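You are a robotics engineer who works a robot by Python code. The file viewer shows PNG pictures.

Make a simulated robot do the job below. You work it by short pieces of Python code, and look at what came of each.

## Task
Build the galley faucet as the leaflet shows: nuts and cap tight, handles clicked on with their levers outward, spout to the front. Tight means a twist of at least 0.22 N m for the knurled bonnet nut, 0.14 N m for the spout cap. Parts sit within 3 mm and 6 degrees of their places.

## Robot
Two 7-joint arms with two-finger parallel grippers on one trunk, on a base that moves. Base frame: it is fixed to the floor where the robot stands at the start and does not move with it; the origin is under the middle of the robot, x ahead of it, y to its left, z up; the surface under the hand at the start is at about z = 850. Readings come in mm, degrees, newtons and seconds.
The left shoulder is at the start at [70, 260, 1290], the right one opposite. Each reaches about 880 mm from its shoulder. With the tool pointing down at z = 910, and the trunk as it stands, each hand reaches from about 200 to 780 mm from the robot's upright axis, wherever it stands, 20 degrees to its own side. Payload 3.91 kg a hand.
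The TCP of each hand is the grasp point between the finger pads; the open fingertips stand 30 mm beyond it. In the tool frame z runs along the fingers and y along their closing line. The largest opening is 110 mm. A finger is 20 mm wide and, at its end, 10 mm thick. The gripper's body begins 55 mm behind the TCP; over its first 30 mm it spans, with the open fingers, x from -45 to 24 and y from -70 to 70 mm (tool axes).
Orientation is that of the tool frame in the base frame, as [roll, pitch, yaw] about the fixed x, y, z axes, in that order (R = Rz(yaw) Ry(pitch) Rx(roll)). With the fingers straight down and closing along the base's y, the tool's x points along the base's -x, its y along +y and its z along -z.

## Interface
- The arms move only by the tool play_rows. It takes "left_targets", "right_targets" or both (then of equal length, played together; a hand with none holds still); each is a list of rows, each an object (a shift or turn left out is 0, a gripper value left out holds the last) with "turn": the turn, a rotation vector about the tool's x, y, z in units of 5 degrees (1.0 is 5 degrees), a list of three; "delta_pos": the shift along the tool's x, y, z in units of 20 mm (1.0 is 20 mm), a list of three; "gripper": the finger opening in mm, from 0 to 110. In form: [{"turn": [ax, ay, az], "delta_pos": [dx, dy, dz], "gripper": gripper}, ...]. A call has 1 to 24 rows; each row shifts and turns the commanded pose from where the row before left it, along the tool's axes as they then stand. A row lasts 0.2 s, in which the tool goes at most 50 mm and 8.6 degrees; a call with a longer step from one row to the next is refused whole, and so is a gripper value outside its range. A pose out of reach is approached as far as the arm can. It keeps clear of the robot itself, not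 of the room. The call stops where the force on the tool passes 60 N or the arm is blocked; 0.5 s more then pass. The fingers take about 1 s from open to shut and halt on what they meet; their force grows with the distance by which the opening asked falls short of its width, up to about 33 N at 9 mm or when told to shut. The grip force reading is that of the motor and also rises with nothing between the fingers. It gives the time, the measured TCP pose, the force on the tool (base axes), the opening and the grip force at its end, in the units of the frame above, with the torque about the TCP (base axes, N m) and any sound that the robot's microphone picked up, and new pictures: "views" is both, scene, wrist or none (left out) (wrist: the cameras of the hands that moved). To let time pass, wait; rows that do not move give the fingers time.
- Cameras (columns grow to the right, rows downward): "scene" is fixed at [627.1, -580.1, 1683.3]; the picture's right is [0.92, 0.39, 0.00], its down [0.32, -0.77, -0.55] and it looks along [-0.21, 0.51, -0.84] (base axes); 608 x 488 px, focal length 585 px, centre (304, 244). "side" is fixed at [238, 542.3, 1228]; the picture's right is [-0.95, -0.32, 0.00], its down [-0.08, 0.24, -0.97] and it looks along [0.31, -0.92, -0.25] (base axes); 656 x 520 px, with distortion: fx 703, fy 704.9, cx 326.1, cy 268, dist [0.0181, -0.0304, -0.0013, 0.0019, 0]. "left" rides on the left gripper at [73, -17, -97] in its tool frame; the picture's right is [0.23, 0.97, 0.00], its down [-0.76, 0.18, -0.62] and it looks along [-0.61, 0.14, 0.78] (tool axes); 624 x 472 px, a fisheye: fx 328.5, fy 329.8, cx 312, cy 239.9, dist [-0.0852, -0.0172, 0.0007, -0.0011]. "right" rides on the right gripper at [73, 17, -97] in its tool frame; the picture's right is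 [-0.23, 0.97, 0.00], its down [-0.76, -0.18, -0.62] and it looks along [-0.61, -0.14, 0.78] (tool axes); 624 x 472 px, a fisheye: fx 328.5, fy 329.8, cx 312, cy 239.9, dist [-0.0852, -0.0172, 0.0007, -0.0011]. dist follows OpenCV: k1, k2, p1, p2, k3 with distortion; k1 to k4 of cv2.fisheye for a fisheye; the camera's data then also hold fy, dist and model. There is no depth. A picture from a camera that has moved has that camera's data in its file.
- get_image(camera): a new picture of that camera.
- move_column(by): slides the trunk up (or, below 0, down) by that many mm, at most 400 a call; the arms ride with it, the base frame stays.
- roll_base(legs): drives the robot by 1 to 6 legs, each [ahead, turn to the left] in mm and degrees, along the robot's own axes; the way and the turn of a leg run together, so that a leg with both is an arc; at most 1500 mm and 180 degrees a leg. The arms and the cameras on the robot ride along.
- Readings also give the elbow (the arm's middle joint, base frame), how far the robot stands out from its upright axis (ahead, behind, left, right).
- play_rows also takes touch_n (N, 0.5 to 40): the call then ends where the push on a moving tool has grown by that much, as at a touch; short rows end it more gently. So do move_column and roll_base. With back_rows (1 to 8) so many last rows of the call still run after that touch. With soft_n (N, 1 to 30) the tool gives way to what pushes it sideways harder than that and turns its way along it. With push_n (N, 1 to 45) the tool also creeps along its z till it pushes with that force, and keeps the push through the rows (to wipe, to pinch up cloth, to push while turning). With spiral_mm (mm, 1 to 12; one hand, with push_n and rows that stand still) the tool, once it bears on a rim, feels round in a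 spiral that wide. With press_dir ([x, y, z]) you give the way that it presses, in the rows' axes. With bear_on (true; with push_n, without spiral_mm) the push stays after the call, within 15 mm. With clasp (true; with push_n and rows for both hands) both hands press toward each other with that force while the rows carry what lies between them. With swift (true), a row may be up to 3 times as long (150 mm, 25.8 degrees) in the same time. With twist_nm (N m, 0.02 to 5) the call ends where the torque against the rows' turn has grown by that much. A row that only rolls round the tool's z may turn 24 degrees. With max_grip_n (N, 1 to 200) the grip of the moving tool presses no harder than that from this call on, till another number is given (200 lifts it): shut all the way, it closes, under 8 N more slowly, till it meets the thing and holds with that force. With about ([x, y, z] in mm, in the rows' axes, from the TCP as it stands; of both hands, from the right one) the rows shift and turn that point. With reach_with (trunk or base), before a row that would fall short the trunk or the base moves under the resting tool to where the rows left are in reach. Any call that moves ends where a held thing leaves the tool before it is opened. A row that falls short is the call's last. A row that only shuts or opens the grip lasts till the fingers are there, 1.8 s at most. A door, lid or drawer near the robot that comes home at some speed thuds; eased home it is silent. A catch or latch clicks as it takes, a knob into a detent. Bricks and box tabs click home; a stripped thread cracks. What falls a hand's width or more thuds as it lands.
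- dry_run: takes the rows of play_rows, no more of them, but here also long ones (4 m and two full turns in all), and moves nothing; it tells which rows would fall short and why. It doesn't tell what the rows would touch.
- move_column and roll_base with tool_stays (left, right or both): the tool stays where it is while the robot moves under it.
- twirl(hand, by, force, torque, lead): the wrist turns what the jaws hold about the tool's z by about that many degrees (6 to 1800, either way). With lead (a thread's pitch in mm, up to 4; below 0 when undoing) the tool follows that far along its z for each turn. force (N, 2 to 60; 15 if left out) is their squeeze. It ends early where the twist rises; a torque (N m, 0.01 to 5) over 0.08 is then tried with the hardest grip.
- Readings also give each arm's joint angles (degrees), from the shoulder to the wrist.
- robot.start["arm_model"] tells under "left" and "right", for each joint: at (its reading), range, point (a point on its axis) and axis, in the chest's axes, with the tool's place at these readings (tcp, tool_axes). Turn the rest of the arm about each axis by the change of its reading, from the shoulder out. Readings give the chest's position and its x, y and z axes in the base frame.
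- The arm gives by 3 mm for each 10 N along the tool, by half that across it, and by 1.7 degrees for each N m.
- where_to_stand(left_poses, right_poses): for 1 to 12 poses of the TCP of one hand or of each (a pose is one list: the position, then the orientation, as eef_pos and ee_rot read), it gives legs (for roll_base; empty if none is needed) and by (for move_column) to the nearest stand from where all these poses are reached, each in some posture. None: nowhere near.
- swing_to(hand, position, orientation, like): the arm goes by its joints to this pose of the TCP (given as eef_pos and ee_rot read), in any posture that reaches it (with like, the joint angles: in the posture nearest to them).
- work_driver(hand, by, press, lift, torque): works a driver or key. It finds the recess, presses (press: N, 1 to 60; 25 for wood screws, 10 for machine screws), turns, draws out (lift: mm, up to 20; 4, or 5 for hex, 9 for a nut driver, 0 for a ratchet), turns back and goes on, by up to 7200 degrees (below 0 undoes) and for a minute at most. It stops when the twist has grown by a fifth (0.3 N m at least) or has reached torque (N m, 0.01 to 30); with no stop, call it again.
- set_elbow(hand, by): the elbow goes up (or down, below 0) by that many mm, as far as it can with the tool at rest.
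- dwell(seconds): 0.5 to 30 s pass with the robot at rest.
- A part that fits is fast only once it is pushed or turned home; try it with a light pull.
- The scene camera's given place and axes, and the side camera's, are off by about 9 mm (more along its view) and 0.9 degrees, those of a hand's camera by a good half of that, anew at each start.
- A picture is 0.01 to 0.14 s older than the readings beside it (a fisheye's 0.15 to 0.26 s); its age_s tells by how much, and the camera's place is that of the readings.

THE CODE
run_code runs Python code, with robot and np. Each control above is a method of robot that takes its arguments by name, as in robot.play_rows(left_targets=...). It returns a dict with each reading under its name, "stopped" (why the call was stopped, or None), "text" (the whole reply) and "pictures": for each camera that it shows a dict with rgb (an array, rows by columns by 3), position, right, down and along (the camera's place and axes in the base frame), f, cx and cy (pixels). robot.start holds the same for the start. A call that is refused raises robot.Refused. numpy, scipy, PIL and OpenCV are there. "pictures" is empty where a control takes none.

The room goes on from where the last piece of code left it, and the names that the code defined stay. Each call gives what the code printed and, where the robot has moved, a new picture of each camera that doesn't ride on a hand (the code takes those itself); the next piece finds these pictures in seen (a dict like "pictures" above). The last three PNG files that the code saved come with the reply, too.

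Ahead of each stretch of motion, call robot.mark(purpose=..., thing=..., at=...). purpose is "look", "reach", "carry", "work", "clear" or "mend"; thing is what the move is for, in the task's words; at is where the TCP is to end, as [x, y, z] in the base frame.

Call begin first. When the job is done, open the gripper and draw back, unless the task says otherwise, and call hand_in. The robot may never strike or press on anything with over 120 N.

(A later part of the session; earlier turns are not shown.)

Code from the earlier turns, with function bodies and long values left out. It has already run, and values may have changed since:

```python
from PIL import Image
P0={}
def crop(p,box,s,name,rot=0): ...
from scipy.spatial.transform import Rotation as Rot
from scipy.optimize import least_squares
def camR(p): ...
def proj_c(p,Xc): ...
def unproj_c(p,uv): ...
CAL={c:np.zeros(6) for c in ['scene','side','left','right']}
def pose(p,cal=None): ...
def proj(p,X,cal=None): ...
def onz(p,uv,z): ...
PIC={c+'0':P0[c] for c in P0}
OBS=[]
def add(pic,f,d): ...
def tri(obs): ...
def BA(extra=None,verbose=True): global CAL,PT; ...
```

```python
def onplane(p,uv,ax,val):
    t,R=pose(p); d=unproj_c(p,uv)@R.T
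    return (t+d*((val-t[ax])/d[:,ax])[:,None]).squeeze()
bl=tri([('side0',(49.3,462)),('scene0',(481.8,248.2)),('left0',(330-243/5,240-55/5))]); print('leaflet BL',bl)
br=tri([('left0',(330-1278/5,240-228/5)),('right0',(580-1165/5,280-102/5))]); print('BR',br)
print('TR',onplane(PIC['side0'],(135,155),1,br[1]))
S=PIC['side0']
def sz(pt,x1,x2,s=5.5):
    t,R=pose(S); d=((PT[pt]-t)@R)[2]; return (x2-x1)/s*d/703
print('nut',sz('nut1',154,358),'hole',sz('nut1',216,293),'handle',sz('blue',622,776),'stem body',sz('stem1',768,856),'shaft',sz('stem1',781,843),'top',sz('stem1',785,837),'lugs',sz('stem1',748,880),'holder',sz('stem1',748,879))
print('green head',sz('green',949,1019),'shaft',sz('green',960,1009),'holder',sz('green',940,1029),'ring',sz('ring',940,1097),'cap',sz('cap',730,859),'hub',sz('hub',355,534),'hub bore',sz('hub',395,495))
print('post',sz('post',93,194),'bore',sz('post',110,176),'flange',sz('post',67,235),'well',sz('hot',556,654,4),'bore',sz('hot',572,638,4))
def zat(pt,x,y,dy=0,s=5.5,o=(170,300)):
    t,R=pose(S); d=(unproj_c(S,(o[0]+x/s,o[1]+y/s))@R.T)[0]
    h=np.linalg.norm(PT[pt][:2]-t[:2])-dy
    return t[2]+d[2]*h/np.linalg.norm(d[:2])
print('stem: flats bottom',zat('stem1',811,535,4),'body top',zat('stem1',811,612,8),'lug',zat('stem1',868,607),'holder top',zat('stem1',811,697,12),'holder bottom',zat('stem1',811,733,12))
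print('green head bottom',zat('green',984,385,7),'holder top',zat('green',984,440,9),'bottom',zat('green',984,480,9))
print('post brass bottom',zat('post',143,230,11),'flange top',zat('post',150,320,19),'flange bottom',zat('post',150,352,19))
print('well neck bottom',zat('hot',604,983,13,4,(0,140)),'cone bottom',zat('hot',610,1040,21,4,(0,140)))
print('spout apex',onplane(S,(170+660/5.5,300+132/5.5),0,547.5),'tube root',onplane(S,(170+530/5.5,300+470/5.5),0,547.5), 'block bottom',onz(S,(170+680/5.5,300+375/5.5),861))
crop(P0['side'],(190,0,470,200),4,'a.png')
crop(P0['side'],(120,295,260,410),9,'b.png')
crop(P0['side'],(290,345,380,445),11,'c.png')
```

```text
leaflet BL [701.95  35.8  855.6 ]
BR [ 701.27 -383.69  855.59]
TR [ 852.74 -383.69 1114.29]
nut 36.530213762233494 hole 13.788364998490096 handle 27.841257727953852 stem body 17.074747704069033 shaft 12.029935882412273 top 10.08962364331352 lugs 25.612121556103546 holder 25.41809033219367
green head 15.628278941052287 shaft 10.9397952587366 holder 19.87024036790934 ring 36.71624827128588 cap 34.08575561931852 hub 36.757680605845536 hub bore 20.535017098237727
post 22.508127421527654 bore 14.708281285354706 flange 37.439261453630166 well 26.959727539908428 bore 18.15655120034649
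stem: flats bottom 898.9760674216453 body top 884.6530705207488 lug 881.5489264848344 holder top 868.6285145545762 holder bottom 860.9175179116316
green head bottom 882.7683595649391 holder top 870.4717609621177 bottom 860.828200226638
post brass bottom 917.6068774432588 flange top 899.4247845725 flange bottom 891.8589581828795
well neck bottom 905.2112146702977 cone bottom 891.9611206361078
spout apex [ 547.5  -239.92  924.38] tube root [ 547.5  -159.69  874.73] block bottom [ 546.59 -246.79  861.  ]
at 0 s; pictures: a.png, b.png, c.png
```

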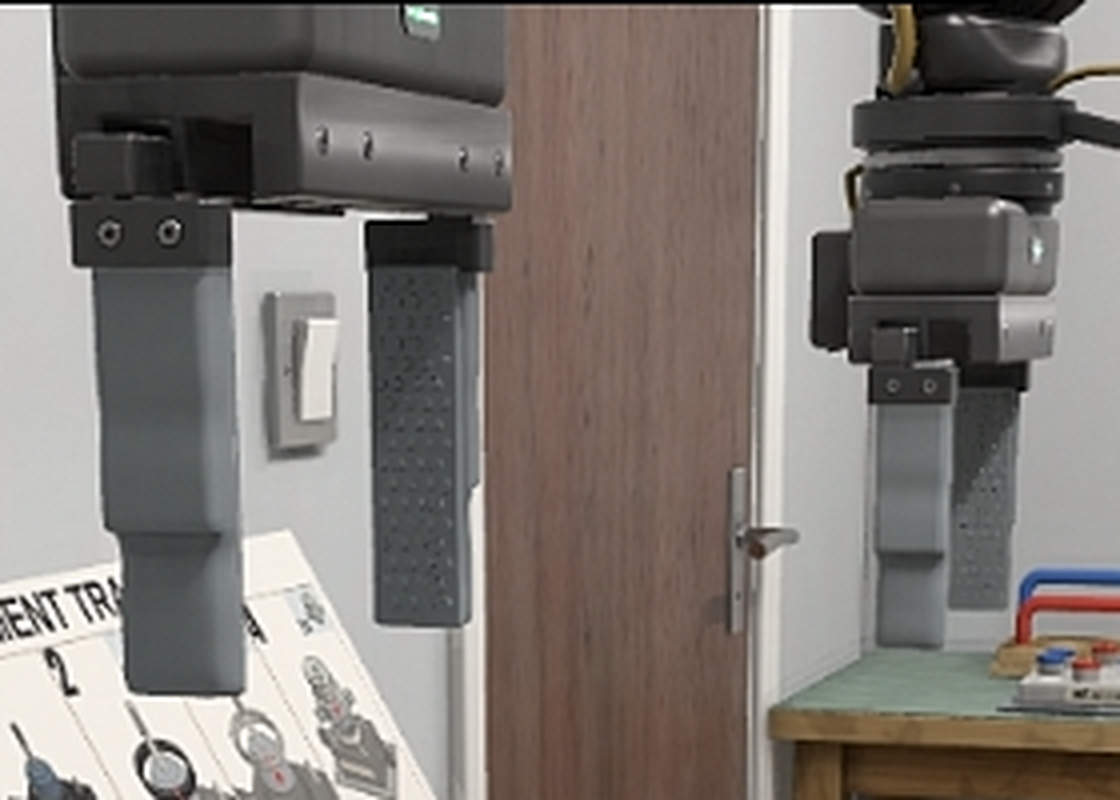

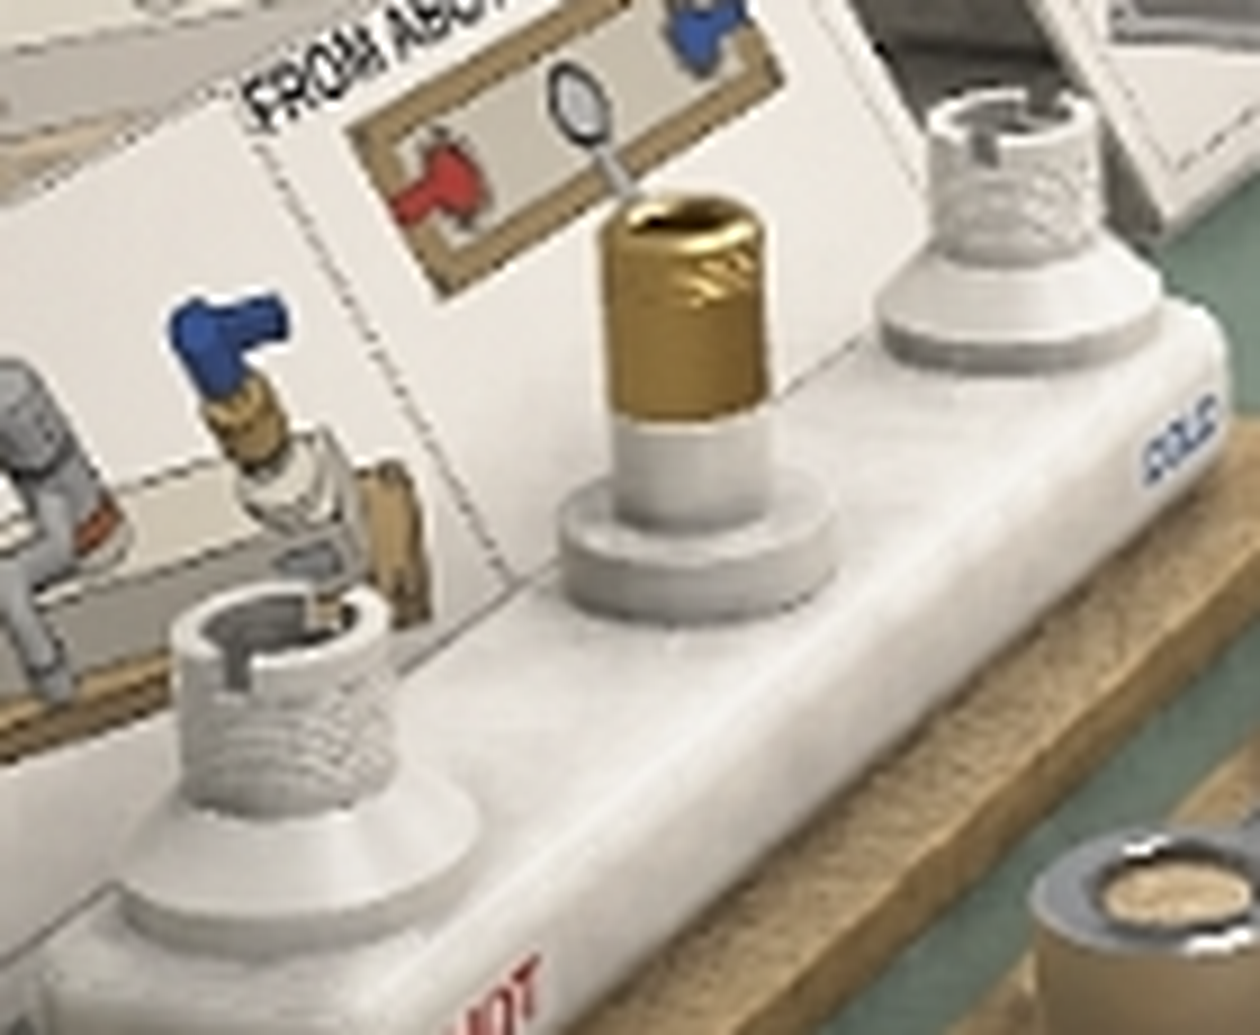

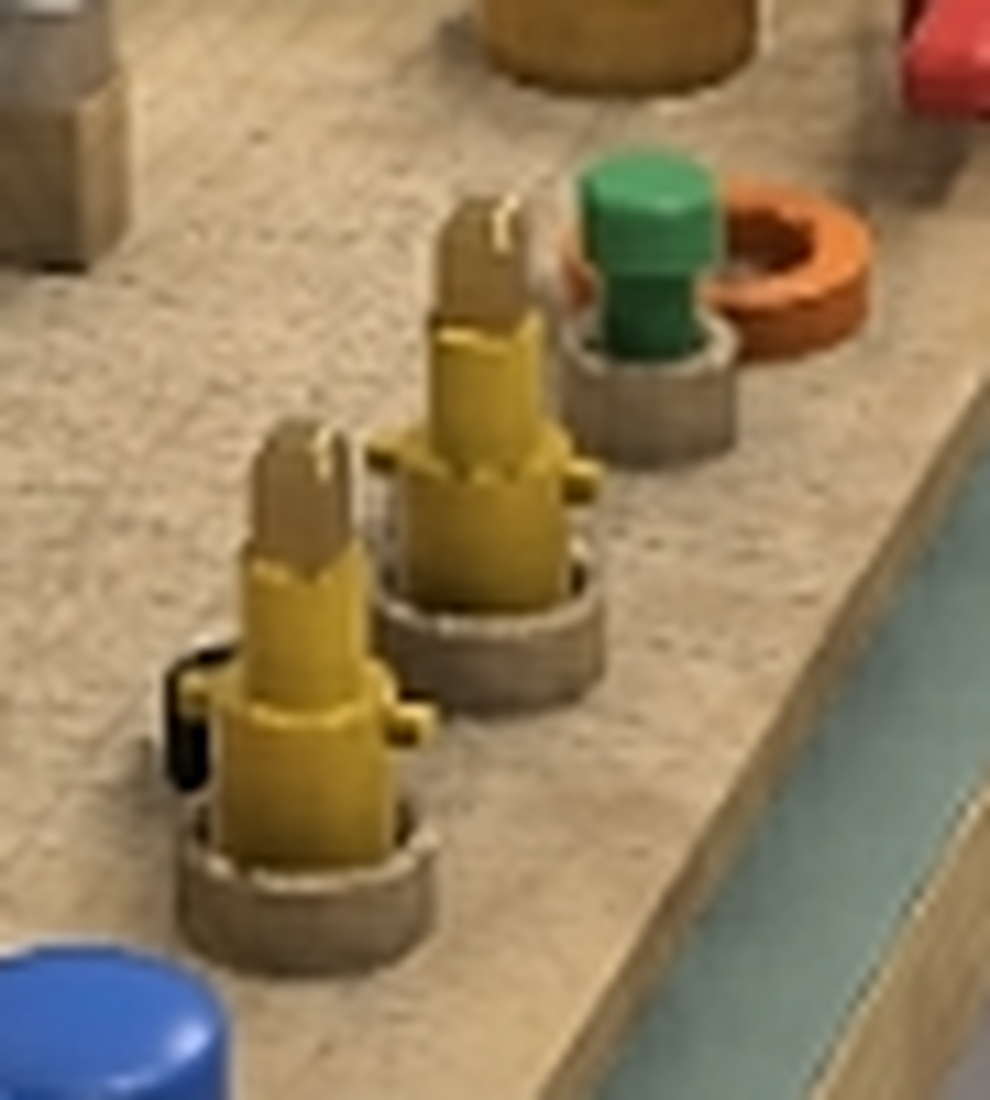

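```python
from PIL import ImageDraw
def Rof(rpy): return Rot.from_euler('xyz',rpy,degrees=True).as_matrix()
def zoom(p,c,h,s,name=None,pts=None,lines=None,gain=None,ticks=10):
    if isinstance(p,str): p=PIC[p]
    if np.isscalar(h): h=(h,h)
    x0,y0=int(c[0]-h[0]),int(c[1]-h[1]); box=(x0,y0,x0+2*h[0],y0+2*h[1])
    rgb=p['rgb']
    if gain is not None: rgb=np.clip((rgb.astype(float)-gain[0])/(gain[1]-gain[0])*255,0,255).astype(np.uint8)
    im=Image.fromarray(rgb).crop(box); im=im.resize((im.width*s,im.height*s),Image.BICUBIC)
    d=ImageDraw.Draw(im)
    for u in range((x0//ticks+1)*ticks,box[2],ticks): d.line([((u-x0)*s,0),((u-x0)*s,8)],fill=(255,255,0)); d.text(((u-x0)*s+2,8),str(u),fill=(255,0,255))
    for v in range((y0//ticks+1)*ticks,box[3],ticks): d.line([(0,(v-y0)*s),(8,(v-y0)*s)],fill=(255,255,0)); d.text((10,(v-y0)*s-5),str(v),fill=(255,0,255))
    if pts is not None:
        for u,v in np.atleast_2d(pts):
            x,y=(u-x0)*s,(v-y0)*s; d.ellipse([x-1.6,y-1.6,x+1.6,y+1.6],fill=(255,0,0))
    if lines is not None:
        for L in lines: d.line([((u-x0)*s,(v-y0)*s) for u,v in L],fill=(0,255,255))
    if name: im.save(name)
    return im
def hcat(ims,name):
    W=sum(i.width for i in ims)+4*(len(ims)-1);H=max(i.height for i in ims); o=Image.new('RGB',(W,H)); x=0
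    for i in ims: o.paste(i,(x,0)); x+=i.width+4
    o.save(name)
st=robot.start
PIC['right0']['tcp']=np.array(st['right_eef_pos']);PIC['right0']['Rt']=Rof(st['right_ee_rot'])
PIC['left0']['tcp']=np.array(st['left_eef_pos']);PIC['left0']['Rt']=Rof(st['left_ee_rot'])
def t2b(p,X): return p['tcp']+np.atleast_2d(X)@p['Rt'].T
def fingerlines(p,op,hand=None):
    h=hand or p; L=[]
    for sg in (1,-1):
        y=sg*op/2
        L.append(proj(p,t2b(h,[[10,y,z] for z in np.linspace(-30,30,7)]+[[-10,y,z] for z in np.linspace(30,-30,7)])))
        L.append(proj(p,t2b(h,[[10,y,30],[10,y+sg*10,30]])))
    return L
for c in ['right0','left0']:
    p=PIC[c]; print(c,(np.array(p['position'])-p['tcp'])@p['Rt'], p['Rt'].T@camR(p))
    L=fingerlines(p,110.2)
    hcat([zoom(p,L[1][0]+[0,20],45,7,lines=L),zoom(p,L[3][0]+[0,20],45,7,lines=L)],c+'_f.png')
L=fingerlines(PIC['side0'],110.2,PIC['left0'])+fingerlines(PIC['side0'],110.2,PIC['right0'])
zoom('side0',(335,140),(125,50),5,'a.png',lines=L)
```

```text
right0 [ 73.3  18.  -98.3] [[-0.23 -0.76 -0.61]
 [ 0.97 -0.18 -0.14]
 [-0.   -0.62  0.78]]
left0 [ 70.97 -19.02 -98.  ] [[ 0.23 -0.76 -0.61]
 [ 0.97  0.18  0.14]
 [ 0.   -0.62  0.78]]
at 0 s; pictures: right0_f.png, left0_f.png, a.png
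```

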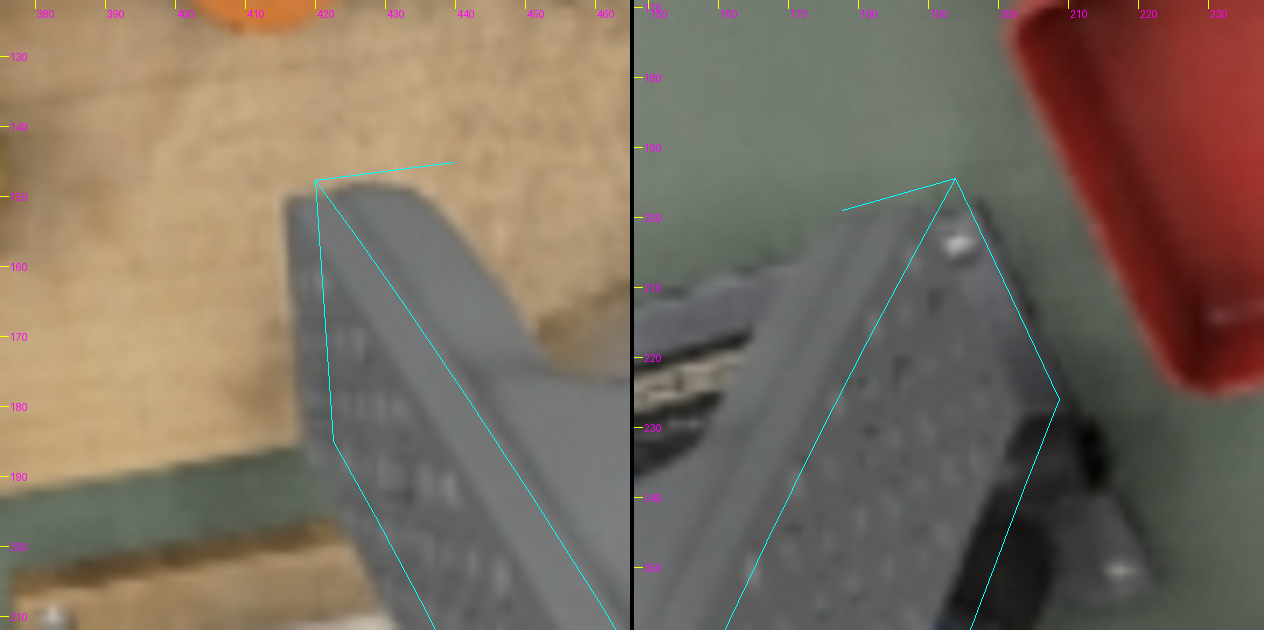

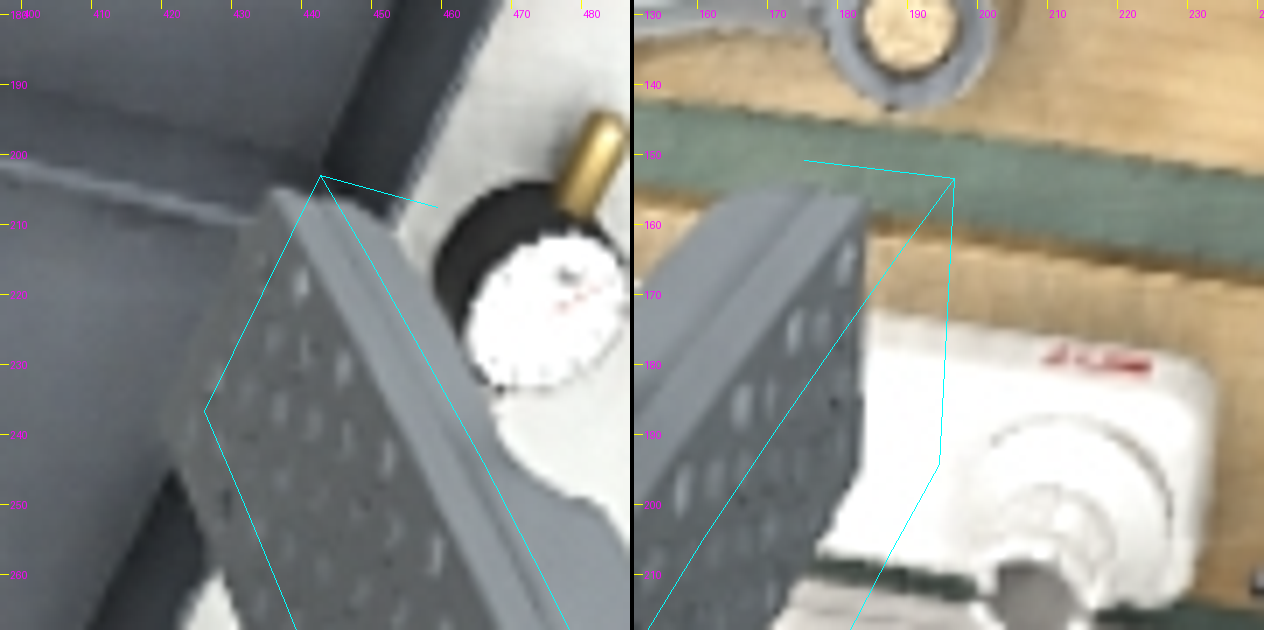

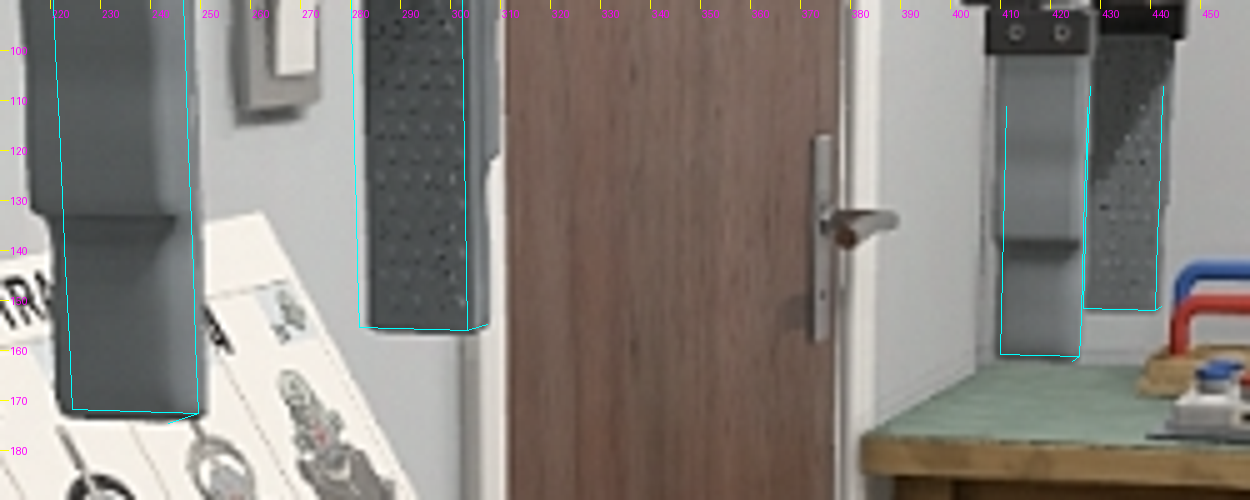

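```python
FIX=[] # (pic, base point, uv, sigma)
def fix(pic,hand,Xt,uv,sg=0.7): FIX.append((pic,t2b(PIC[hand],Xt)[0],np.array(uv,float),sg))
fix('right0','right0',(10,55.1,30),(415.7,150.3));fix('right0','right0',(-10,55.1,30),(418,187.5),1.2);fix('right0','right0',(10,-55.1,30),(197,197.5))
fix('left0','left0',(10,55.1,30),(436.3,204.5));fix('left0','left0',(-10,55.1,30),(420,238),1.2);fix('left0','left0',(10,-55.1,30),(184,156.2));fix('left0','left0',(-10,-55.1,30),(183.3,195),1.2)
fix('side0','left0',(10,-55.1,30),(303.5,156.3),1.5);fix('side0','left0',(-10,-55.1,30),(283,155.6),1.5);fix('side0','right0',(10,-55.1,30),(441.5,152),1.2);fix('side0','right0',(-10,-55.1,30),(426.5,151.6),1.2)
def extra(cal,X):
    r=[(proj(PIC[pc],P,cal)[0]-uv)/sg for pc,P,uv,sg in FIX]
    r.append(np.array([X['hot'][2]-X['cold'][2],X['b_hf'][2]-X['b_cf'][2],X['b_hb'][2]-X['b_hf'][2],X['s_hf'][2]-X['s_cf'][2],X['blue'][2]-X['red'][2],X['nut1'][2]-X['nut2'][2]])/0.6)
    return np.concatenate(r)
BA(extra)
print([ (proj(PIC[pc],P)[0]-uv).round(1) for pc,P,uv,sg in FIX])
def Rpsi(psi): return Rot.from_euler('z',psi,degrees=True).as_matrix()@np.diag([1.,-1,-1])
def psi_of(R): 
    a=np.degrees(np.arctan2(R[1,0],R[0,0]))%360
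    return a if a>120 else a+360
def rows_from(p0,R0,seq):
    rows=[]
    for p,R,g in seq:
        r={'delta_pos':(R0.T@(np.array(p)-p0)/20).tolist(),'turn':(np.degrees(Rot.from_matrix(R0.T@R).as_rotvec())/5).tolist()}
        if g is not None: r['gripper']=float(g)
        rows.append(r); p0,R0=np.array(p,float),R
    return rows
p0=np.array(st['right_eef_pos']);R0=Rof(st['right_ee_rot'])
seq=[((479,-131,960),Rpsi(270),None),((479,-131,897),Rpsi(270),None),((479,-131,1000),Rpsi(270),None),((646,-72,1000),Rpsi(270),None),((646,-72,955),Rpsi(270),None),((646,-72,955),Rpsi(180),None),((646,-276,955),Rpsi(180),None),((463,-162,930),Rpsi(180),None),((463,-104,930),Rpsi(180),None),((463,-40,900),Rpsi(270),None),((463,-40,900),Rpsi(360),None)]
r=robot.dry_run(right_targets=rows_from(p0,R0,seq)); print(r)
```

```text
scene [ 1.57 -4.57 -8.97 -0.06  0.15  0.21] [3.13 3.09 2.22 0.2  0.21 0.16]
side [  1.18   1.89 -13.53  -0.54  -0.03   0.26] [1.79 1.75 2.64 0.13 0.13 0.21]
left [ 4.09 -3.57 10.39  0.55 -0.63  0.73] [0.48 0.57 0.54 0.22 0.15 0.09]
right [ 3.43  2.42 -7.47 -0.17 -0.36 -0.21] [0.47 0.66 0.77 0.22 0.15 0.11]
b_cb [ 578.84 -389.14  857.56] [1.53 1.12 2.02] ['0.7', '1.0']
b_cf [ 429.82 -388.99  857.94] [1.21 0.92 1.55] ['0.2', '0.3', '0.4', '0.5']
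b_hb [579.5   42.72 858.49] [1.57 0.96 1.67] ['0.2', '0.3', '0.5']
b_hf [431.11  42.92 858.28] [1.3  0.84 1.61] ['0.1', '0.2', '0.3']
blue [462.69 -37.83 880.78] [1.18 0.64 1.35] ['0.2', '0.6', '0.1', '0.9']
cap [ 557.5  -361.74  880.87] [1.34 0.89 1.55] ['0.3', '0.5', '0.6', '0.3']
cold [ 646.55 -276.37  922.77] [1.41 0.84 1.44] ['0.2', '0.3', '0.6', '0.2']
green [ 462.4  -220.75  888.5 ] [1.1  0.66 1.32] ['0.7', '0.4', '0.8', '0.2']
hot [647.   -70.53 922.34] [1.41 0.8  1.42] ['0.1', '0.3', '0.3', '0.2']
hub [ 547.19 -114.62  882.  ] [1.27 0.68 1.4 ] ['0.1', '0.1', '0.2', '0.2']
nut1 [535.45  -4.77 874.38] [1.32 0.73 1.43] ['0.2', '0.0', '0.1', '0.1']
nut2 [ 499.38 -332.4   874.24] [1.22 0.81 1.44] ['0.5', '0.5', '0.5', '0.3']
post [ 645.93 -173.37  941.12] [1.41 0.94 1.4 ] ['0.4', '0.3']
red [ 448.66 -336.22  880.99] [1.13 0.81 1.37] ['0.7', '0.0', '0.6', '0.5']
ring [ 465.08 -258.75  866.16] [1.21 0.7  1.59] ['0.2', '0.3', '0.2']
s_cb [ 678.14 -316.51  857.98] [1.67 1.05 2.06] ['0.2', '0.2']
s_cf [ 613.77 -316.66  858.54] [1.49 0.9  1.62] ['0.3', '0.4', '0.1', '0.1']
s_hb [678.52 -30.13 858.58] [1.69 0.95 1.7 ] ['0.2', '0.2', '0.5']
s_hf [614.12 -30.15 858.7 ] [1.52 0.83 1.6 ] ['0.3', '0.3', '0.5', '0.3']
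seal1 [ 478.17 -130.01  868.42] [1.25 0.69 1.65] ['0.2', '0.2']
seal2 [ 472.94 -189.57  868.67] [1.21 0.66 1.51] ['0.1', '0.1', '0.2']
stem1 [ 462.13 -102.44  909.93] [1.06 0.61 1.25] ['0.5', '0.4', '0.2', '0.8']
stem2 [ 462.08 -160.61  910.15] [1.05 0.59 1.2 ] ['0.6', '0.4', '0.7', '0.2']
[array([0.3, 0.6]), array([ 1. , -0.1]), array([-1.2, -0.6]), array([-0.4, -0.2]), array([-0.7,  1. ]), array([ 0.8, -0.6]), array([0.5, 1.3]), array([ 1.1, -0.8]), array([ 0.2, -0.8]), array([-1.6,  0.3]), array([-0.9,  0.3])]
{'stopped': None, 'text': 'right hand would fall short: row 1, 2, 3, 4, 5, 6, 7, 8, 9, 10, 11 (row 1: joint 1, 2 at its end (1 is at the shoulder); short by 141.0 mm and 39.0 degrees; the last pose is in reach with the trunk moved by 100.0 mm; with reach_with the robot looks for a place from which the rows are in reach)', 'right hand would fall short': 'row 1, 2, 3, 4, 5, 6, 7, 8, 9, 10, 11 (row 1: joint 1, 2 at its end (1 is at the shoulder); short by 141.0 mm and 39.0 degrees; the last pose is in reach with the trunk moved by 100.0 mm; with reach_with the robot looks for a place from which the rows are in reach)', 'pictures': {}}
at 0 s; pictures: scene, side
```

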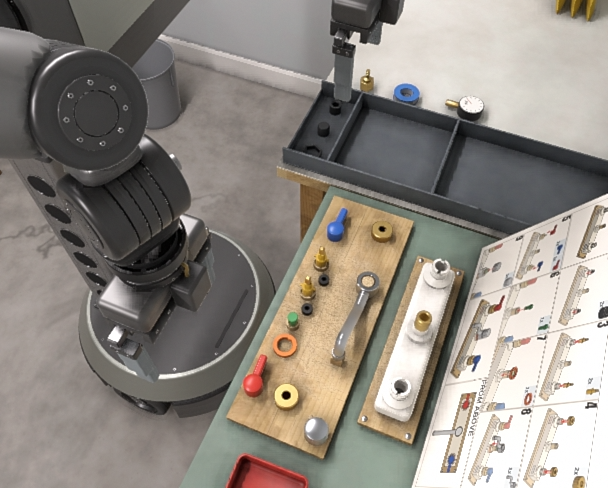

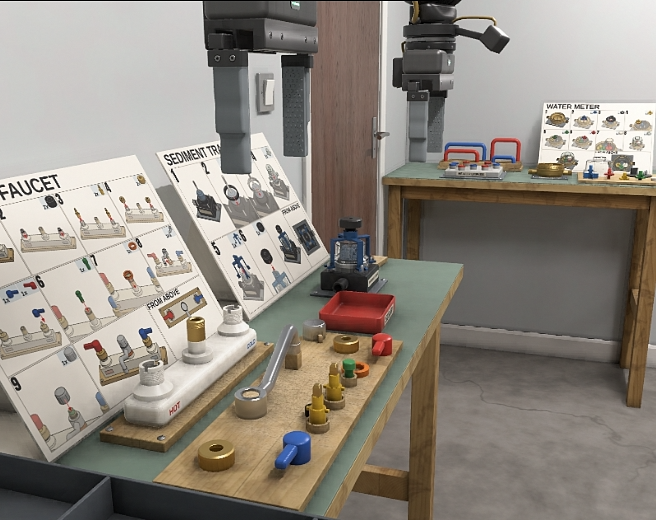

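```python
AM=robot.start['arm_model']
CH=np.array(st['chest position'])
def fk(side,q,full=False):
    m=AM[side]; R=np.eye(3); t=np.zeros(3); pts=[];axs=[]
    for i in range(7):
        a=np.array(m['axis'][i]);a/=np.linalg.norm(a); p=np.array(m['point'][i])
        pts.append(R@p+t);axs.append(R@a)
        Ri=Rot.from_rotvec(a*np.radians(q[i]-m['at'][i])).as_matrix()
        t=R@(p-Ri@p)+t; R=R@Ri
    P=R@np.array(m['tcp'])+t; RR=R@np.array(m['tool_axes']).T
    return (P,RR,np.array(pts),np.array(axs)) if full else (P,RR)
def ik(side,P,R,q0,ch=CH,w=0.02):
    rg=np.array(AM[side]['range']); q0=np.array(q0,float)
    def f(q):
        p,r=fk(side,q); return np.r_[p+ch-P,np.degrees(Rot.from_matrix(r@R.T).as_rotvec())*3,w*(q-q0)]
    s=least_squares(f,np.clip(q0,rg[:,0]+1,rg[:,1]-1),bounds=(rg[:,0],rg[:,1]),max_nfev=60)
    return s.x,np.linalg.norm(s.fun[:6]),np.min(np.minimum(s.x-rg[:,0],rg[:,1]-s.x))
rng=np.random.default_rng(0)
for side in ['right','left']:
  rg=np.array(AM[side]['range'])
  for P,psi in [((479,-131,897),270),((646,-174,960),270)]:
    sols=[]
    for k in range(40):
        q,e,m=ik(side,np.array(P),Rpsi(psi),rng.uniform(rg[:,0],rg[:,1]),w=0.002)
        if e<1: sols.append((q,m,fk(side,q,True)[2][3]+CH))
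    sols.sort(key=lambda s:s[0][0])
    print(side,P,psi)
    last=None
    for q,m,el in sols:
        if last is None or np.abs(q-last).max()>8: print('  ',q.round(0),round(m),el.round(0)); last=q
```

```text
right (479, -131, 897) 270
   [ 75.  19. -93.  97. -84. -15.  77.] 0 [ 425. -355. 1193.]
   [  82.   18. -105.   98.  -74.  -10.   80.] 10 [ 434. -350. 1232.]
   [ 102.    5. -142.  103.  -38.    2.   93.] 5 [ 445. -277. 1345.]
right (646, -174, 960) 270
   [ 84.   9. -92.  47. -84.  -2.  38.] 0 [ 446. -293. 1253.]
   [  91.    9. -112.   54.  -73.   13.   47.] 11 [ 448. -292. 1285.]
   [  95.    8. -123.   58.  -64.   21.   54.] 20 [ 448. -288. 1306.]
   [100. -23. 137.  62.  54.  27. 136.] 0 [ 425. -133. 1328.]
   [ 101.    5. -141.   64.  -47.   30.   66.] 6 [ 446. -272. 1339.]
   [103. -21. 147.  65.  44.  31. 129.] 0 [ 427. -143. 1344.]
left (479, -131, 897) 270
   [  73.  -23.  -90.   46.  -84.  -16. -112.] 0 [ 391.   83. 1193.]
left (646, -174, 960) 270
at 0 s; pictures: none, as the robot has not moved
```

```python
def ikm(side,P,R,q0,ch):
    rg=np.array(AM[side]['range'])
    def f(q):
        p,r=fk(side,q); m=np.minimum(q-rg[:,0],rg[:,1]-q)
        return np.r_[p+ch-P,np.degrees(Rot.from_matrix(r@R.T).as_rotvec())*3,0.3*np.exp(-m/12)]
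    s=least_squares(f,np.clip(q0,rg[:,0]+1,rg[:,1]-1),bounds=(rg[:,0],rg[:,1]),max_nfev=200)
    return s.x,np.linalg.norm(s.fun[:6]),np.min(np.minimum(s.x-rg[:,0],rg[:,1]-s.x))
poses=[(478,-130,893),(462,-38,895),(535,-5,892),(448,-336,895),(557,-362,895),(647,-70,940),(647,-70,1030),(647,-276,940),(647,-276,1030),(470,-130,1020)]
for dz in [0,70,130]:
    print('trunk',dz)
    for P in poses:
        q,e,m=ikm('right',np.array(P),Rpsi(270),np.array([90,10,-115,80,-60,0,70.]),CH+[0,0,dz])
        print('  ',P,q.round(0),round(e,1),round(m),(fk('right',q,True)[2][3]+CH+[0,0,dz]).round(0))
```

```text
trunk 0
   (478, -130, 893) [  91.   14. -121.  100.  -59.   -4.   85.] 0.0 25 [ 444. -327. 1281.]
   (462, -38, 895) [  91.    1. -120.   95.  -60.   -2.   93.] 0.0 24 [ 449. -240. 1280.]
   (535, -5, 892) [  88.   -6. -119.   71.  -62.    7.   79.] 0.0 17 [ 443. -196. 1264.]
   (448, -336, 895) [  91.   46. -121.  110.  -61.  -10.   62.] 0.0 23 [ 353. -514. 1279.]
   (557, -362, 895) [  90.   38. -121.   82.  -60.    4.   45.] 0.0 24 [ 384. -473. 1276.]
   (647, -70, 940) [  91.   -8. -127.   42.  -64.   27.   56.] 0.0 15 [ 441. -183. 1276.]
   (647, -70, 1030) [ 102.   -6. -128.   52.  -65.   33.   61.] 0.0 17 [ 439. -196. 1350.]
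   (647, -276, 940) [  93.   18. -124.   59.  -62.   19.   44.] 0.0 22 [ 437. -356. 1295.]
   (647, -276, 1030) [ 105.   19. -127.   66.  -65.   26.   48.] 0.0 19 [ 428. -362. 1364.]
   (470, -130, 1020) [ 110.   15. -122.  112.  -59.    8.   94.] 0.0 25 [ 426. -332. 1401.]
trunk 70
   (478, -130, 893) [  81.   13. -120.   91.  -58.  -10.   77.] 0.0 26 [ 437. -323. 1285.]
   (462, -38, 895) [  80.    1. -119.   85.  -60.   -7.   85.] 0.0 24 [ 440. -238. 1281.]
   (535, -5, 892) [  78.   -7. -117.   59.  -62.    2.   70.] 0.0 16 [ 430. -185. 1267.]
   (448, -336, 895) [  79.   44. -117.  101.  -57.  -14.   55.] 0.0 27 [ 352. -506. 1291.]
   (557, -362, 895) [  80.   36. -117.   73.  -57.    1.   40.] 0.0 27 [ 386. -459. 1290.]
   (647, -70, 940) [  81.  -13. -134.   27.  -59.   31.   53.] 0.0 10 [ 425. -152. 1282.]
   (647, -70, 1030) [  93.   -7. -127.   45.  -64.   28.   58.] 0.0 16 [ 442. -188. 1364.]
   (647, -276, 940) [  84.   16. -121.   49.  -60.   16.   39.] 0.0 24 [ 437. -338. 1305.]
   (647, -276, 1030) [  96.   19. -125.   61.  -63.   20.   45.] 0.0 21 [ 436. -359. 1381.]
   (470, -130, 1020) [ 100.   14. -122.  108.  -59.    0.   91.] 0.0 25 [ 440. -330. 1406.]
trunk 130
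   (478, -130, 893) [  72.   13. -117.   81.  -57.  -13.   69.] 0.0 27 [ 422. -316. 1289.]
   (462, -38, 895) [  71.    0. -117.   75.  -59.  -12.   76.] 0.0 23 [ 423. -234. 1283.]
   (535, -5, 892) [  67.  -10. -111.   42.  -63.   -4.   56.] 0.0 13 [ 404. -165. 1268.]
   (448, -336, 895) [  69.   42. -113.   92.  -53.  -16.   47.] 0.0 31 [ 345. -494. 1301.]
   (557, -362, 895) [  71.   32. -113.   62.  -54.    0.   33.] 0.0 30 [ 384. -438. 1300.]
   (647, -70, 940) [  73.  -16. -147.   19.  -48.   38.   60.] 5.3 0 [ 405. -138. 1290.]
   (647, -70, 1030) [  85.  -11. -128.   34.  -63.   27.   53.] 0.0 12 [ 434. -168. 1370.]
   (647, -276, 940) [  75.   10. -121.   33.  -58.   18.   32.] 0.0 26 [ 431. -302. 1310.]
   (647, -276, 1030) [  88.   17. -122.   54.  -61.   17.   42.] 0.0 23 [ 438. -348. 1391.]
   (470, -130, 1020) [  91.   14. -121.  102.  -59.   -5.   86.] 0.0 25 [ 443. -328. 1409.]
at 0 s; pictures: none, as the robot has not moved
```

```python
qa=np.array(st['right_joint angles'])
qb,e,m=ikm('right',np.array((478,-135,1020)),Rpsi(270),np.array([100,10,-115,100,-60,0,70.]),CH); print(qb,e,m)
for s in np.linspace(0,1,11):
    P,R,pts,_=fk('right',qa+(qb-qa)*s,True); print((P+CH).round(0),R[:,2].round(2),(pts[3]+CH).round(0))
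pl=np.array(st['left_eef_pos']);Rl=Rof(st['left_ee_rot'])
print(robot.dry_run(left_targets=rows_from(pl,Rl,[((430,250,1193),Rl,None)]))['text'])
```

```text
[ 109.63   15.39 -121.92  110.72  -58.93    8.84   92.4 ] 3.199778523486993e-05 25.067744387078548
[ 404. -378. 1156.] [ 0. -0. -1.] [ 228. -509. 1531.]
[ 389. -445. 1155.] [ 0.1   0.11 -0.99] [ 153. -568. 1498.]
[ 372. -475. 1123.] [ 0.17  0.25 -0.95] [ 101. -611. 1435.]
[ 369. -462. 1077.] [ 0.21  0.41 -0.89] [  84. -635. 1356.]
[ 383. -411. 1033.] [ 0.2   0.56 -0.81] [ 105. -639. 1278.]
[ 404. -334. 1006.] [ 0.12  0.67 -0.73] [ 159. -623. 1219.]
[ 420. -250.  997.] [-0.    0.72 -0.7 ] [ 233. -590. 1192.]
[ 427. -175.  997.] [-0.13  0.67 -0.73] [ 311. -540. 1202.]
[ 429. -127.  999.] [-0.2   0.53 -0.83] [ 377. -479. 1247.]
[ 442. -114. 1002.] [-0.16  0.29 -0.94] [ 418. -410. 1317.]
[ 478. -135. 1020.] [-0.  0. -1.] [ 425. -336. 1400.]
left hand would fall short: row 1 (row 1: joint 3, 7 at its end (1 is at the shoulder); short by 62.0 mm and 0.0 degrees; the last pose is in reach with the trunk moved by -50.0 mm; with reach_with the robot looks for a place from which the rows are in reach)
at 0 s; pictures: scene, side
```

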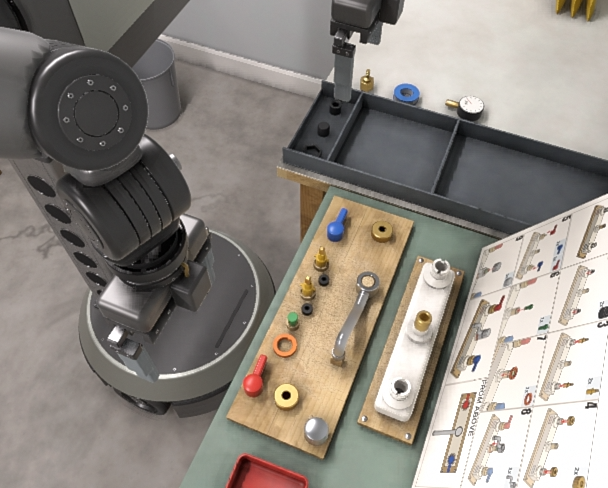

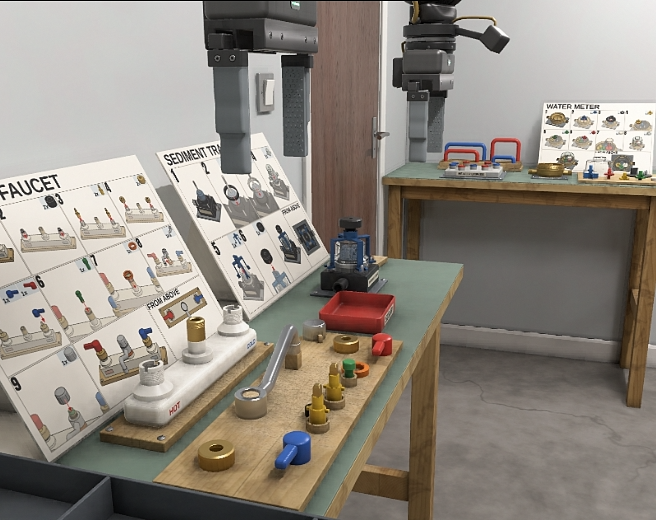

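```python
from scipy.interpolate import CubicSpline
import time
LAST={'r':None}
def rd(r,side='right'):
    LAST['r']=r
    print(f"t={r['clock']} pos={r[side+'_eef_pos']} rot={r[side+'_ee_rot']} F={r[side+'_force']} T={r[side+'_torque']} op={r[side+'_opening']} gf={r[side+'_finger_force']} q={r[side+'_joint angles']} stop={r['stopped']}")
    known=('clock','left_','right_','trunk travel','robot x','stands out','chest ')
    for l in r['text'].split('\n'):
        if not l.startswith(known): print('   >>',l)
def ease(n):
    s=np.arange(1,n+1)/n; return 0.5*(1-np.cos(np.pi*s))*0.7+0.3*s
def line(p0,R0,p1,R1,n,g=None):
    rv=Rot.from_matrix(R1@R0.T).as_rotvec()
    return [(p0+(np.array(p1)-p0)*s,Rot.from_rotvec(rv*s).as_matrix()@R0,g) for s in ease(n)]
rows=rows_from(pl,Rl,line(pl,Rl,(430,240,1165),Rpsi(218),8))
d=robot.dry_run(left_targets=rows)['text']; print(d)
if 'short' not in d or 'no row' in d:
    robot.mark(purpose='clear',thing='left hand out of the faucet work area',at=[430,240,1165])
    r=robot.play_rows(left_targets=rows); rd(r,'left')
    robot.mark(purpose='reach',thing='first seal',at=[478,-132,1035])
    r=robot.swing_to(hand='right',position=[478,-132,1035],orientation=[180,0,270],like=[111,15,-122,111,-59,9,92]); rd(r)
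    print(r['text'])
```

```text
every row is in reach
t=2.1 pos=[431.8, 239.3, 1164.8] rot=[179.8, 0.0, -142.0] F=[0.7, -0.3, 0.0] T=[-0.01, 0.02, -0.04] op=110.2 gf=0.1 q=[136.4, 31.3, -127.7, 126.5, -59.0, 25.1, -143.1] stop=None
   >> left joints allow a turn about the tool's z of: [30.0, -310.0]
Traceback (most recent call last):
  File "code11", line 22, in <module>
    r=robot.swing_to(hand='right',position=[478,-132,1035],orientation=[180,0,270],like=[111,15,-122,111,-59,9,92]); rd(r)
Refused: it found no way there; nothing moved
at 2 s; pictures: scene, side
```

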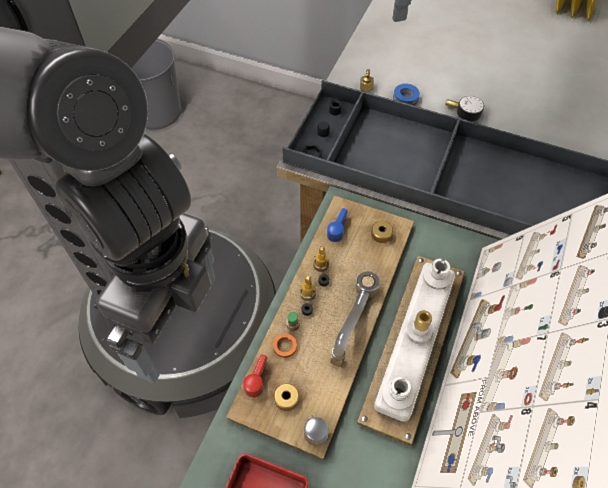

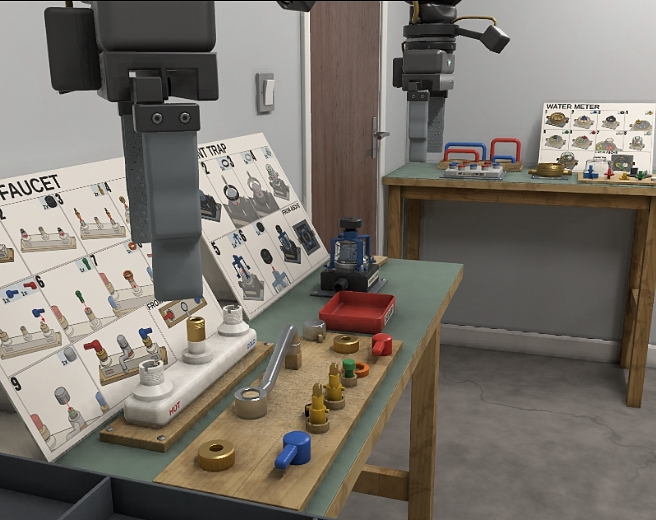

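```python
r=LAST['r']; print(r['text'])
qa=np.array(r['right_joint angles']); CH=np.array(r['chest position'])
def stray(qa,qb):
    Ps=np.array([fk('right',qa+(qb-qa)*s)[0]+CH for s in np.linspace(0,1,41)])
    a,b=Ps[0],Ps[-1]; t=np.clip((Ps-a)@(b-a)/((b-a)@(b-a)),0,1)
    tilt=max(np.degrees(np.arccos(-fk('right',qa+(qb-qa)*s)[1][2,2])) for s in np.linspace(0,1,11))
    return np.linalg.norm(Ps-a-t[:,None]*(b-a),axis=1).max().round(), (min(a[2],b[2])-Ps[:,2].min()).round(), np.linalg.norm(Ps-a-np.linspace(0,1,41)[:,None]*(b-a),axis=1).max().round(),round(tilt)
for P in [(478,-132,1035),(478,-132,1000),(478,-200,1020),(478,-280,1020),(520,-250,1050),(550,-300,1080),(480,-350,1050),(560,-150,1020)]:
    for q0 in ([105,15,-122,105,-59,5,85],):
        qb,e,m=ikm('right',np.array(P),Rpsi(270),np.array(q0,float),CH); print(P,qb.round(),stray(qa,qb))
        for j5 in (-75,-45):
            qq=qb.copy(); qq[4]=j5; qq[2]+= (-59-j5)*1.2
            qc,e,m=ik('right',np.array(P),Rpsi(270),qq,CH); print('      ',qc.round(),round(e,1),stray(qa,qc))
```

```text
clock: 2.1
left_eef_pos: [431.8, 239.3, 1164.8]
left_ee_rot: [179.8, 0.0, -142.0]
left_force: [0.7, -0.3, 0.0]
left_torque: [-0.01, 0.02, -0.04]
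left_opening: 110.2
left_finger_force: 0.1
left_joint angles: [136.4, 31.3, -127.7, 126.5, -59.0, 25.1, -143.1]
left_elbow: [317.4, 435.3, 1522.6]
right_eef_pos: [404.6, -378.2, 1155.0]
right_ee_rot: [-180.0, 0.0, -180.0]
right_force: [-0.4, 0.3, -0.1]
right_torque: [-0.02, 0.05, 0.01]
right_opening: 110.4
right_finger_force: 0.0
right_joint angles: [-27.8, 137.2, 24.4, 128.3, -53.8, 23.6, 157.9]
right_elbow: [228.5, -508.6, 1529.2]
left joints allow a turn about the tool's z of: [30.0, -310.0]
trunk travel left (down, up): [-800.0, 140.0]
robot x, y, heading: [-1.8, -0.1, -0.0]
stands out: [484.0, 284.0, 514.0, 590.0]
chest position: [-0.1, -1.7, 1290.2]
chest axes: [[1.0, 0.0, -0.0001], [0.0, 1.0, 0.0005], [0.0001, -0.0005, 1.0]]
code12:7: RuntimeWarning: invalid value encountered in arccos
  tilt=max(np.degrees(np.arccos(-fk('right',qa+(qb-qa)*s)[1][2,2])) for s in np.linspace(0,1,11))
(478, -132, 1035) [ 112.   15. -122.  111.  -59.   11.   93.] (np.float64(121.0), np.float64(27.0), np.float64(170.0), 47)
       [ 103.   19. -108.  110.  -73.    7.   90.] 0.0 (np.float64(133.0), np.float64(38.0), np.float64(186.0), 41)
       [ 118.   10. -133.  112.  -46.   13.   96.] 0.0 (np.float64(111.0), np.float64(21.0), np.float64(156.0), 53)
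(478, -132, 1000) [ 107.   15. -122.  109.  -59.    7.   92.] (np.float64(134.0), np.float64(19.0), np.float64(175.0), 45)
       [  98.   18. -108.  108.  -73.    3.   89.] 0.0 (np.float64(148.0), np.float64(30.0), np.float64(191.0), 39)
       [ 113.   10. -133.  110.  -47.    9.   95.] 0.0 (np.float64(124.0), np.float64(18.0), np.float64(161.0), 51)
(478, -200, 1020) [ 110.   25. -123.  114.  -61.    7.   86.] (np.float64(132.0), np.float64(30.0), np.float64(166.0), 41)
       [ 102.   28. -109.  113.  -73.    4.   83.] 0.0 (np.float64(143.0), np.float64(35.0), np.float64(179.0), 36)
       [ 117.   20. -136.  115.  -48.    9.   88.] 0.0 (np.float64(123.0), np.float64(28.0), np.float64(152.0), 47)
(478, -280, 1020) [ 111.   36. -125.  115.  -63.    6.   75.] (np.float64(144.0), np.float64(37.0), np.float64(162.0), 36)
       [ 103.   40. -111.  114.  -74.    4.   73.] 0.0 (np.float64(152.0), np.float64(37.0), np.float64(173.0), 30)
       [ 119.   31. -140.  116.  -50.    9.   77.] 0.0 (np.float64(134.0), np.float64(39.0), np.float64(149.0), 42)
(520, -250, 1050) [ 114.   30. -125.  106.  -63.   14.   73.] (np.float64(137.0), np.float64(56.0), np.float64(171.0), 40)
       [ 106.   33. -112.  104.  -74.   10.   70.] 0.0 (np.float64(146.0), np.float64(57.0), np.float64(184.0), 35)
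       [ 121.   24. -139.  107.  -49.   17.   77.] 0.0 (np.float64(128.0), np.float64(54.0), np.float64(157.0), 47)
(550, -300, 1080) [ 117.   33. -127.   98.  -65.   19.   62.] (np.float64(145.0), np.float64(83.0), np.float64(176.0), 40)
       [ 111.   36. -115.   96.  -76.   15.   59.] 0.0 (np.float64(155.0), np.float64(81.0), np.float64(187.0), 35)
       [ 124.   27. -142.  100.  -51.   24.   67.] 0.0 (np.float64(135.0), np.float64(85.0), np.float64(162.0), 46)
(480, -350, 1050) [ 117.   45. -128.  113.  -66.   10.   64.] (np.float64(151.0), np.float64(52.0), np.float64(159.0), 33)
       [ 109.   48. -115.  112.  -76.    8.   62.] 0.0 (np.float64(158.0), np.float64(48.0), np.float64(167.0), 28)
       [ 125.   39. -144.  114.  -53.   13.   66.] 0.0 (np.float64(140.0), np.float64(58.0), np.float64(146.0), 40)
(560, -150, 1020) [ 107.   14. -123.   91.  -61.   16.   76.] (np.float64(153.0), np.float64(57.0), np.float64(198.0), 46)
       [ 101.   17. -111.   89.  -73.   11.   72.] 0.0 (np.float64(165.0), np.float64(63.0), np.float64(215.0), 41)
       [ 113.   10. -135.   93.  -48.   21.   82.] 0.0 (np.float64(142.0), np.float64(52.0), np.float64(183.0), 52)
at 2 s; pictures: none, as the robot has not moved
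```

```python
robot.mark(purpose='reach',thing='first seal',at=[478,-132,1020])
cands=[([478,-132,1020],[180,0,-90],[110,15,-122,110,-59,9,92]),
       ([478,-132,1020],[180,0,-90],[116,10,-133,111,-46,11,96]),
       ([478,-132,1020],[180,0,-90],None),
       ([478,-132,1000],[180,0,-90],[113,10,-133,110,-47,9,95]),
       ([478,-132,1000],[180,0,-90],None),
       ([478,-200,1020],[180,0,-90],[117,20,-136,115,-48,9,88]),
       ([478,-200,1020],[180,0,-90],None)]
for P,o,lk in cands:
    try:
        kw=dict(like=lk) if lk else {}
        r=robot.swing_to(hand='right',position=P,orientation=o,**kw); print(P,lk); rd(r); print(r['text']); break
    except robot.Refused as e: print(P,lk,e)
```

```text
[478, -132, 1020] [110, 15, -122, 110, -59, 9, 92] it found no way there; nothing moved
[478, -132, 1020] [116, 10, -133, 111, -46, 11, 96] it found no way there; nothing moved
[478, -132, 1020] None it found no way there; nothing moved
[478, -132, 1000] [113, 10, -133, 110, -47, 9, 95] it found no way there; nothing moved
[478, -132, 1000] None it found no way there; nothing moved
[478, -200, 1020] [117, 20, -136, 115, -48, 9, 88] it found no way there; nothing moved
[478, -200, 1020] None it found no way there; nothing moved
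at 2 s; pictures: scene, side
```

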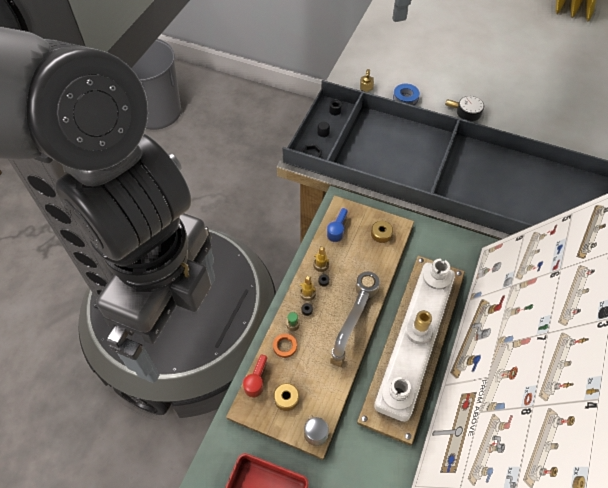

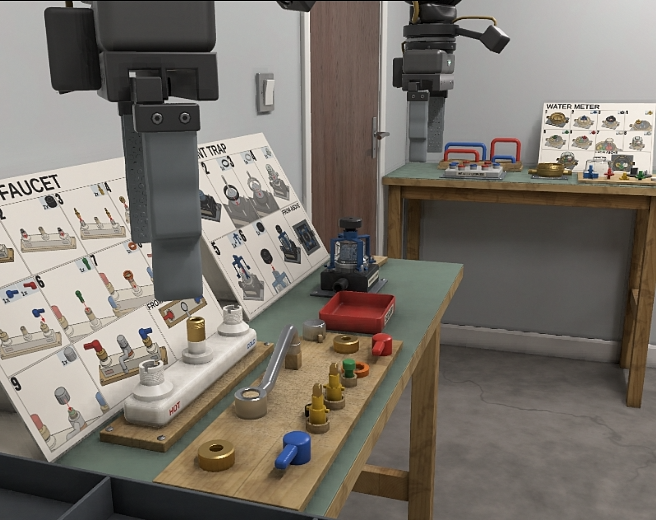

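```python
r=robot.where_to_stand(right_poses=[[478,-132,1020,180,0,-90]]); print(r['text'])
r=robot.where_to_stand(right_poses=[list(P)+[180,0,-90] for P in poses]); print(r['text'])
r=LAST['r']; p0=np.array(r['right_eef_pos']);R0=Rof(r['right_ee_rot'])
for P,psi in [((478,-132,1020),270),((478,-132,1020),200),((478,-300,1020),270),((478,-400,1020),270),((478,-450,1100),200),((400,-550,1100),200),((350,-550,1050),200)]:
    print(P,psi,robot.dry_run(right_targets=rows_from(p0,R0,[(P,Rpsi(psi),None)]))['text'])
```

```text
legs: []
by: 0.0
legs: [[0.0, 15.0]]
by: 0.0
(478, -132, 1020) 270 right hand would fall short: row 1 (row 1: joint 1, 2 at its end (1 is at the shoulder); short by 114.0 mm and 35.0 degrees; another posture of the arm reaches the last pose; with reach_with the robot looks for a place from which the rows are in reach)
(478, -132, 1020) 200 right hand would fall short: row 1 (row 1: joint 1, 2 at its end (1 is at the shoulder); short by 114.0 mm and 8.0 degrees; another posture of the arm reaches the last pose; with reach_with the robot looks for a place from which the rows are in reach)
(478, -300, 1020) 270 every row is in reach
(478, -400, 1020) 270 every row is in reach
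(478, -450, 1100) 200 every row is in reach
(400, -550, 1100) 200 every row is in reach
(350, -550, 1050) 200 every row is in reach
at 2 s; pictures: scene, side
```

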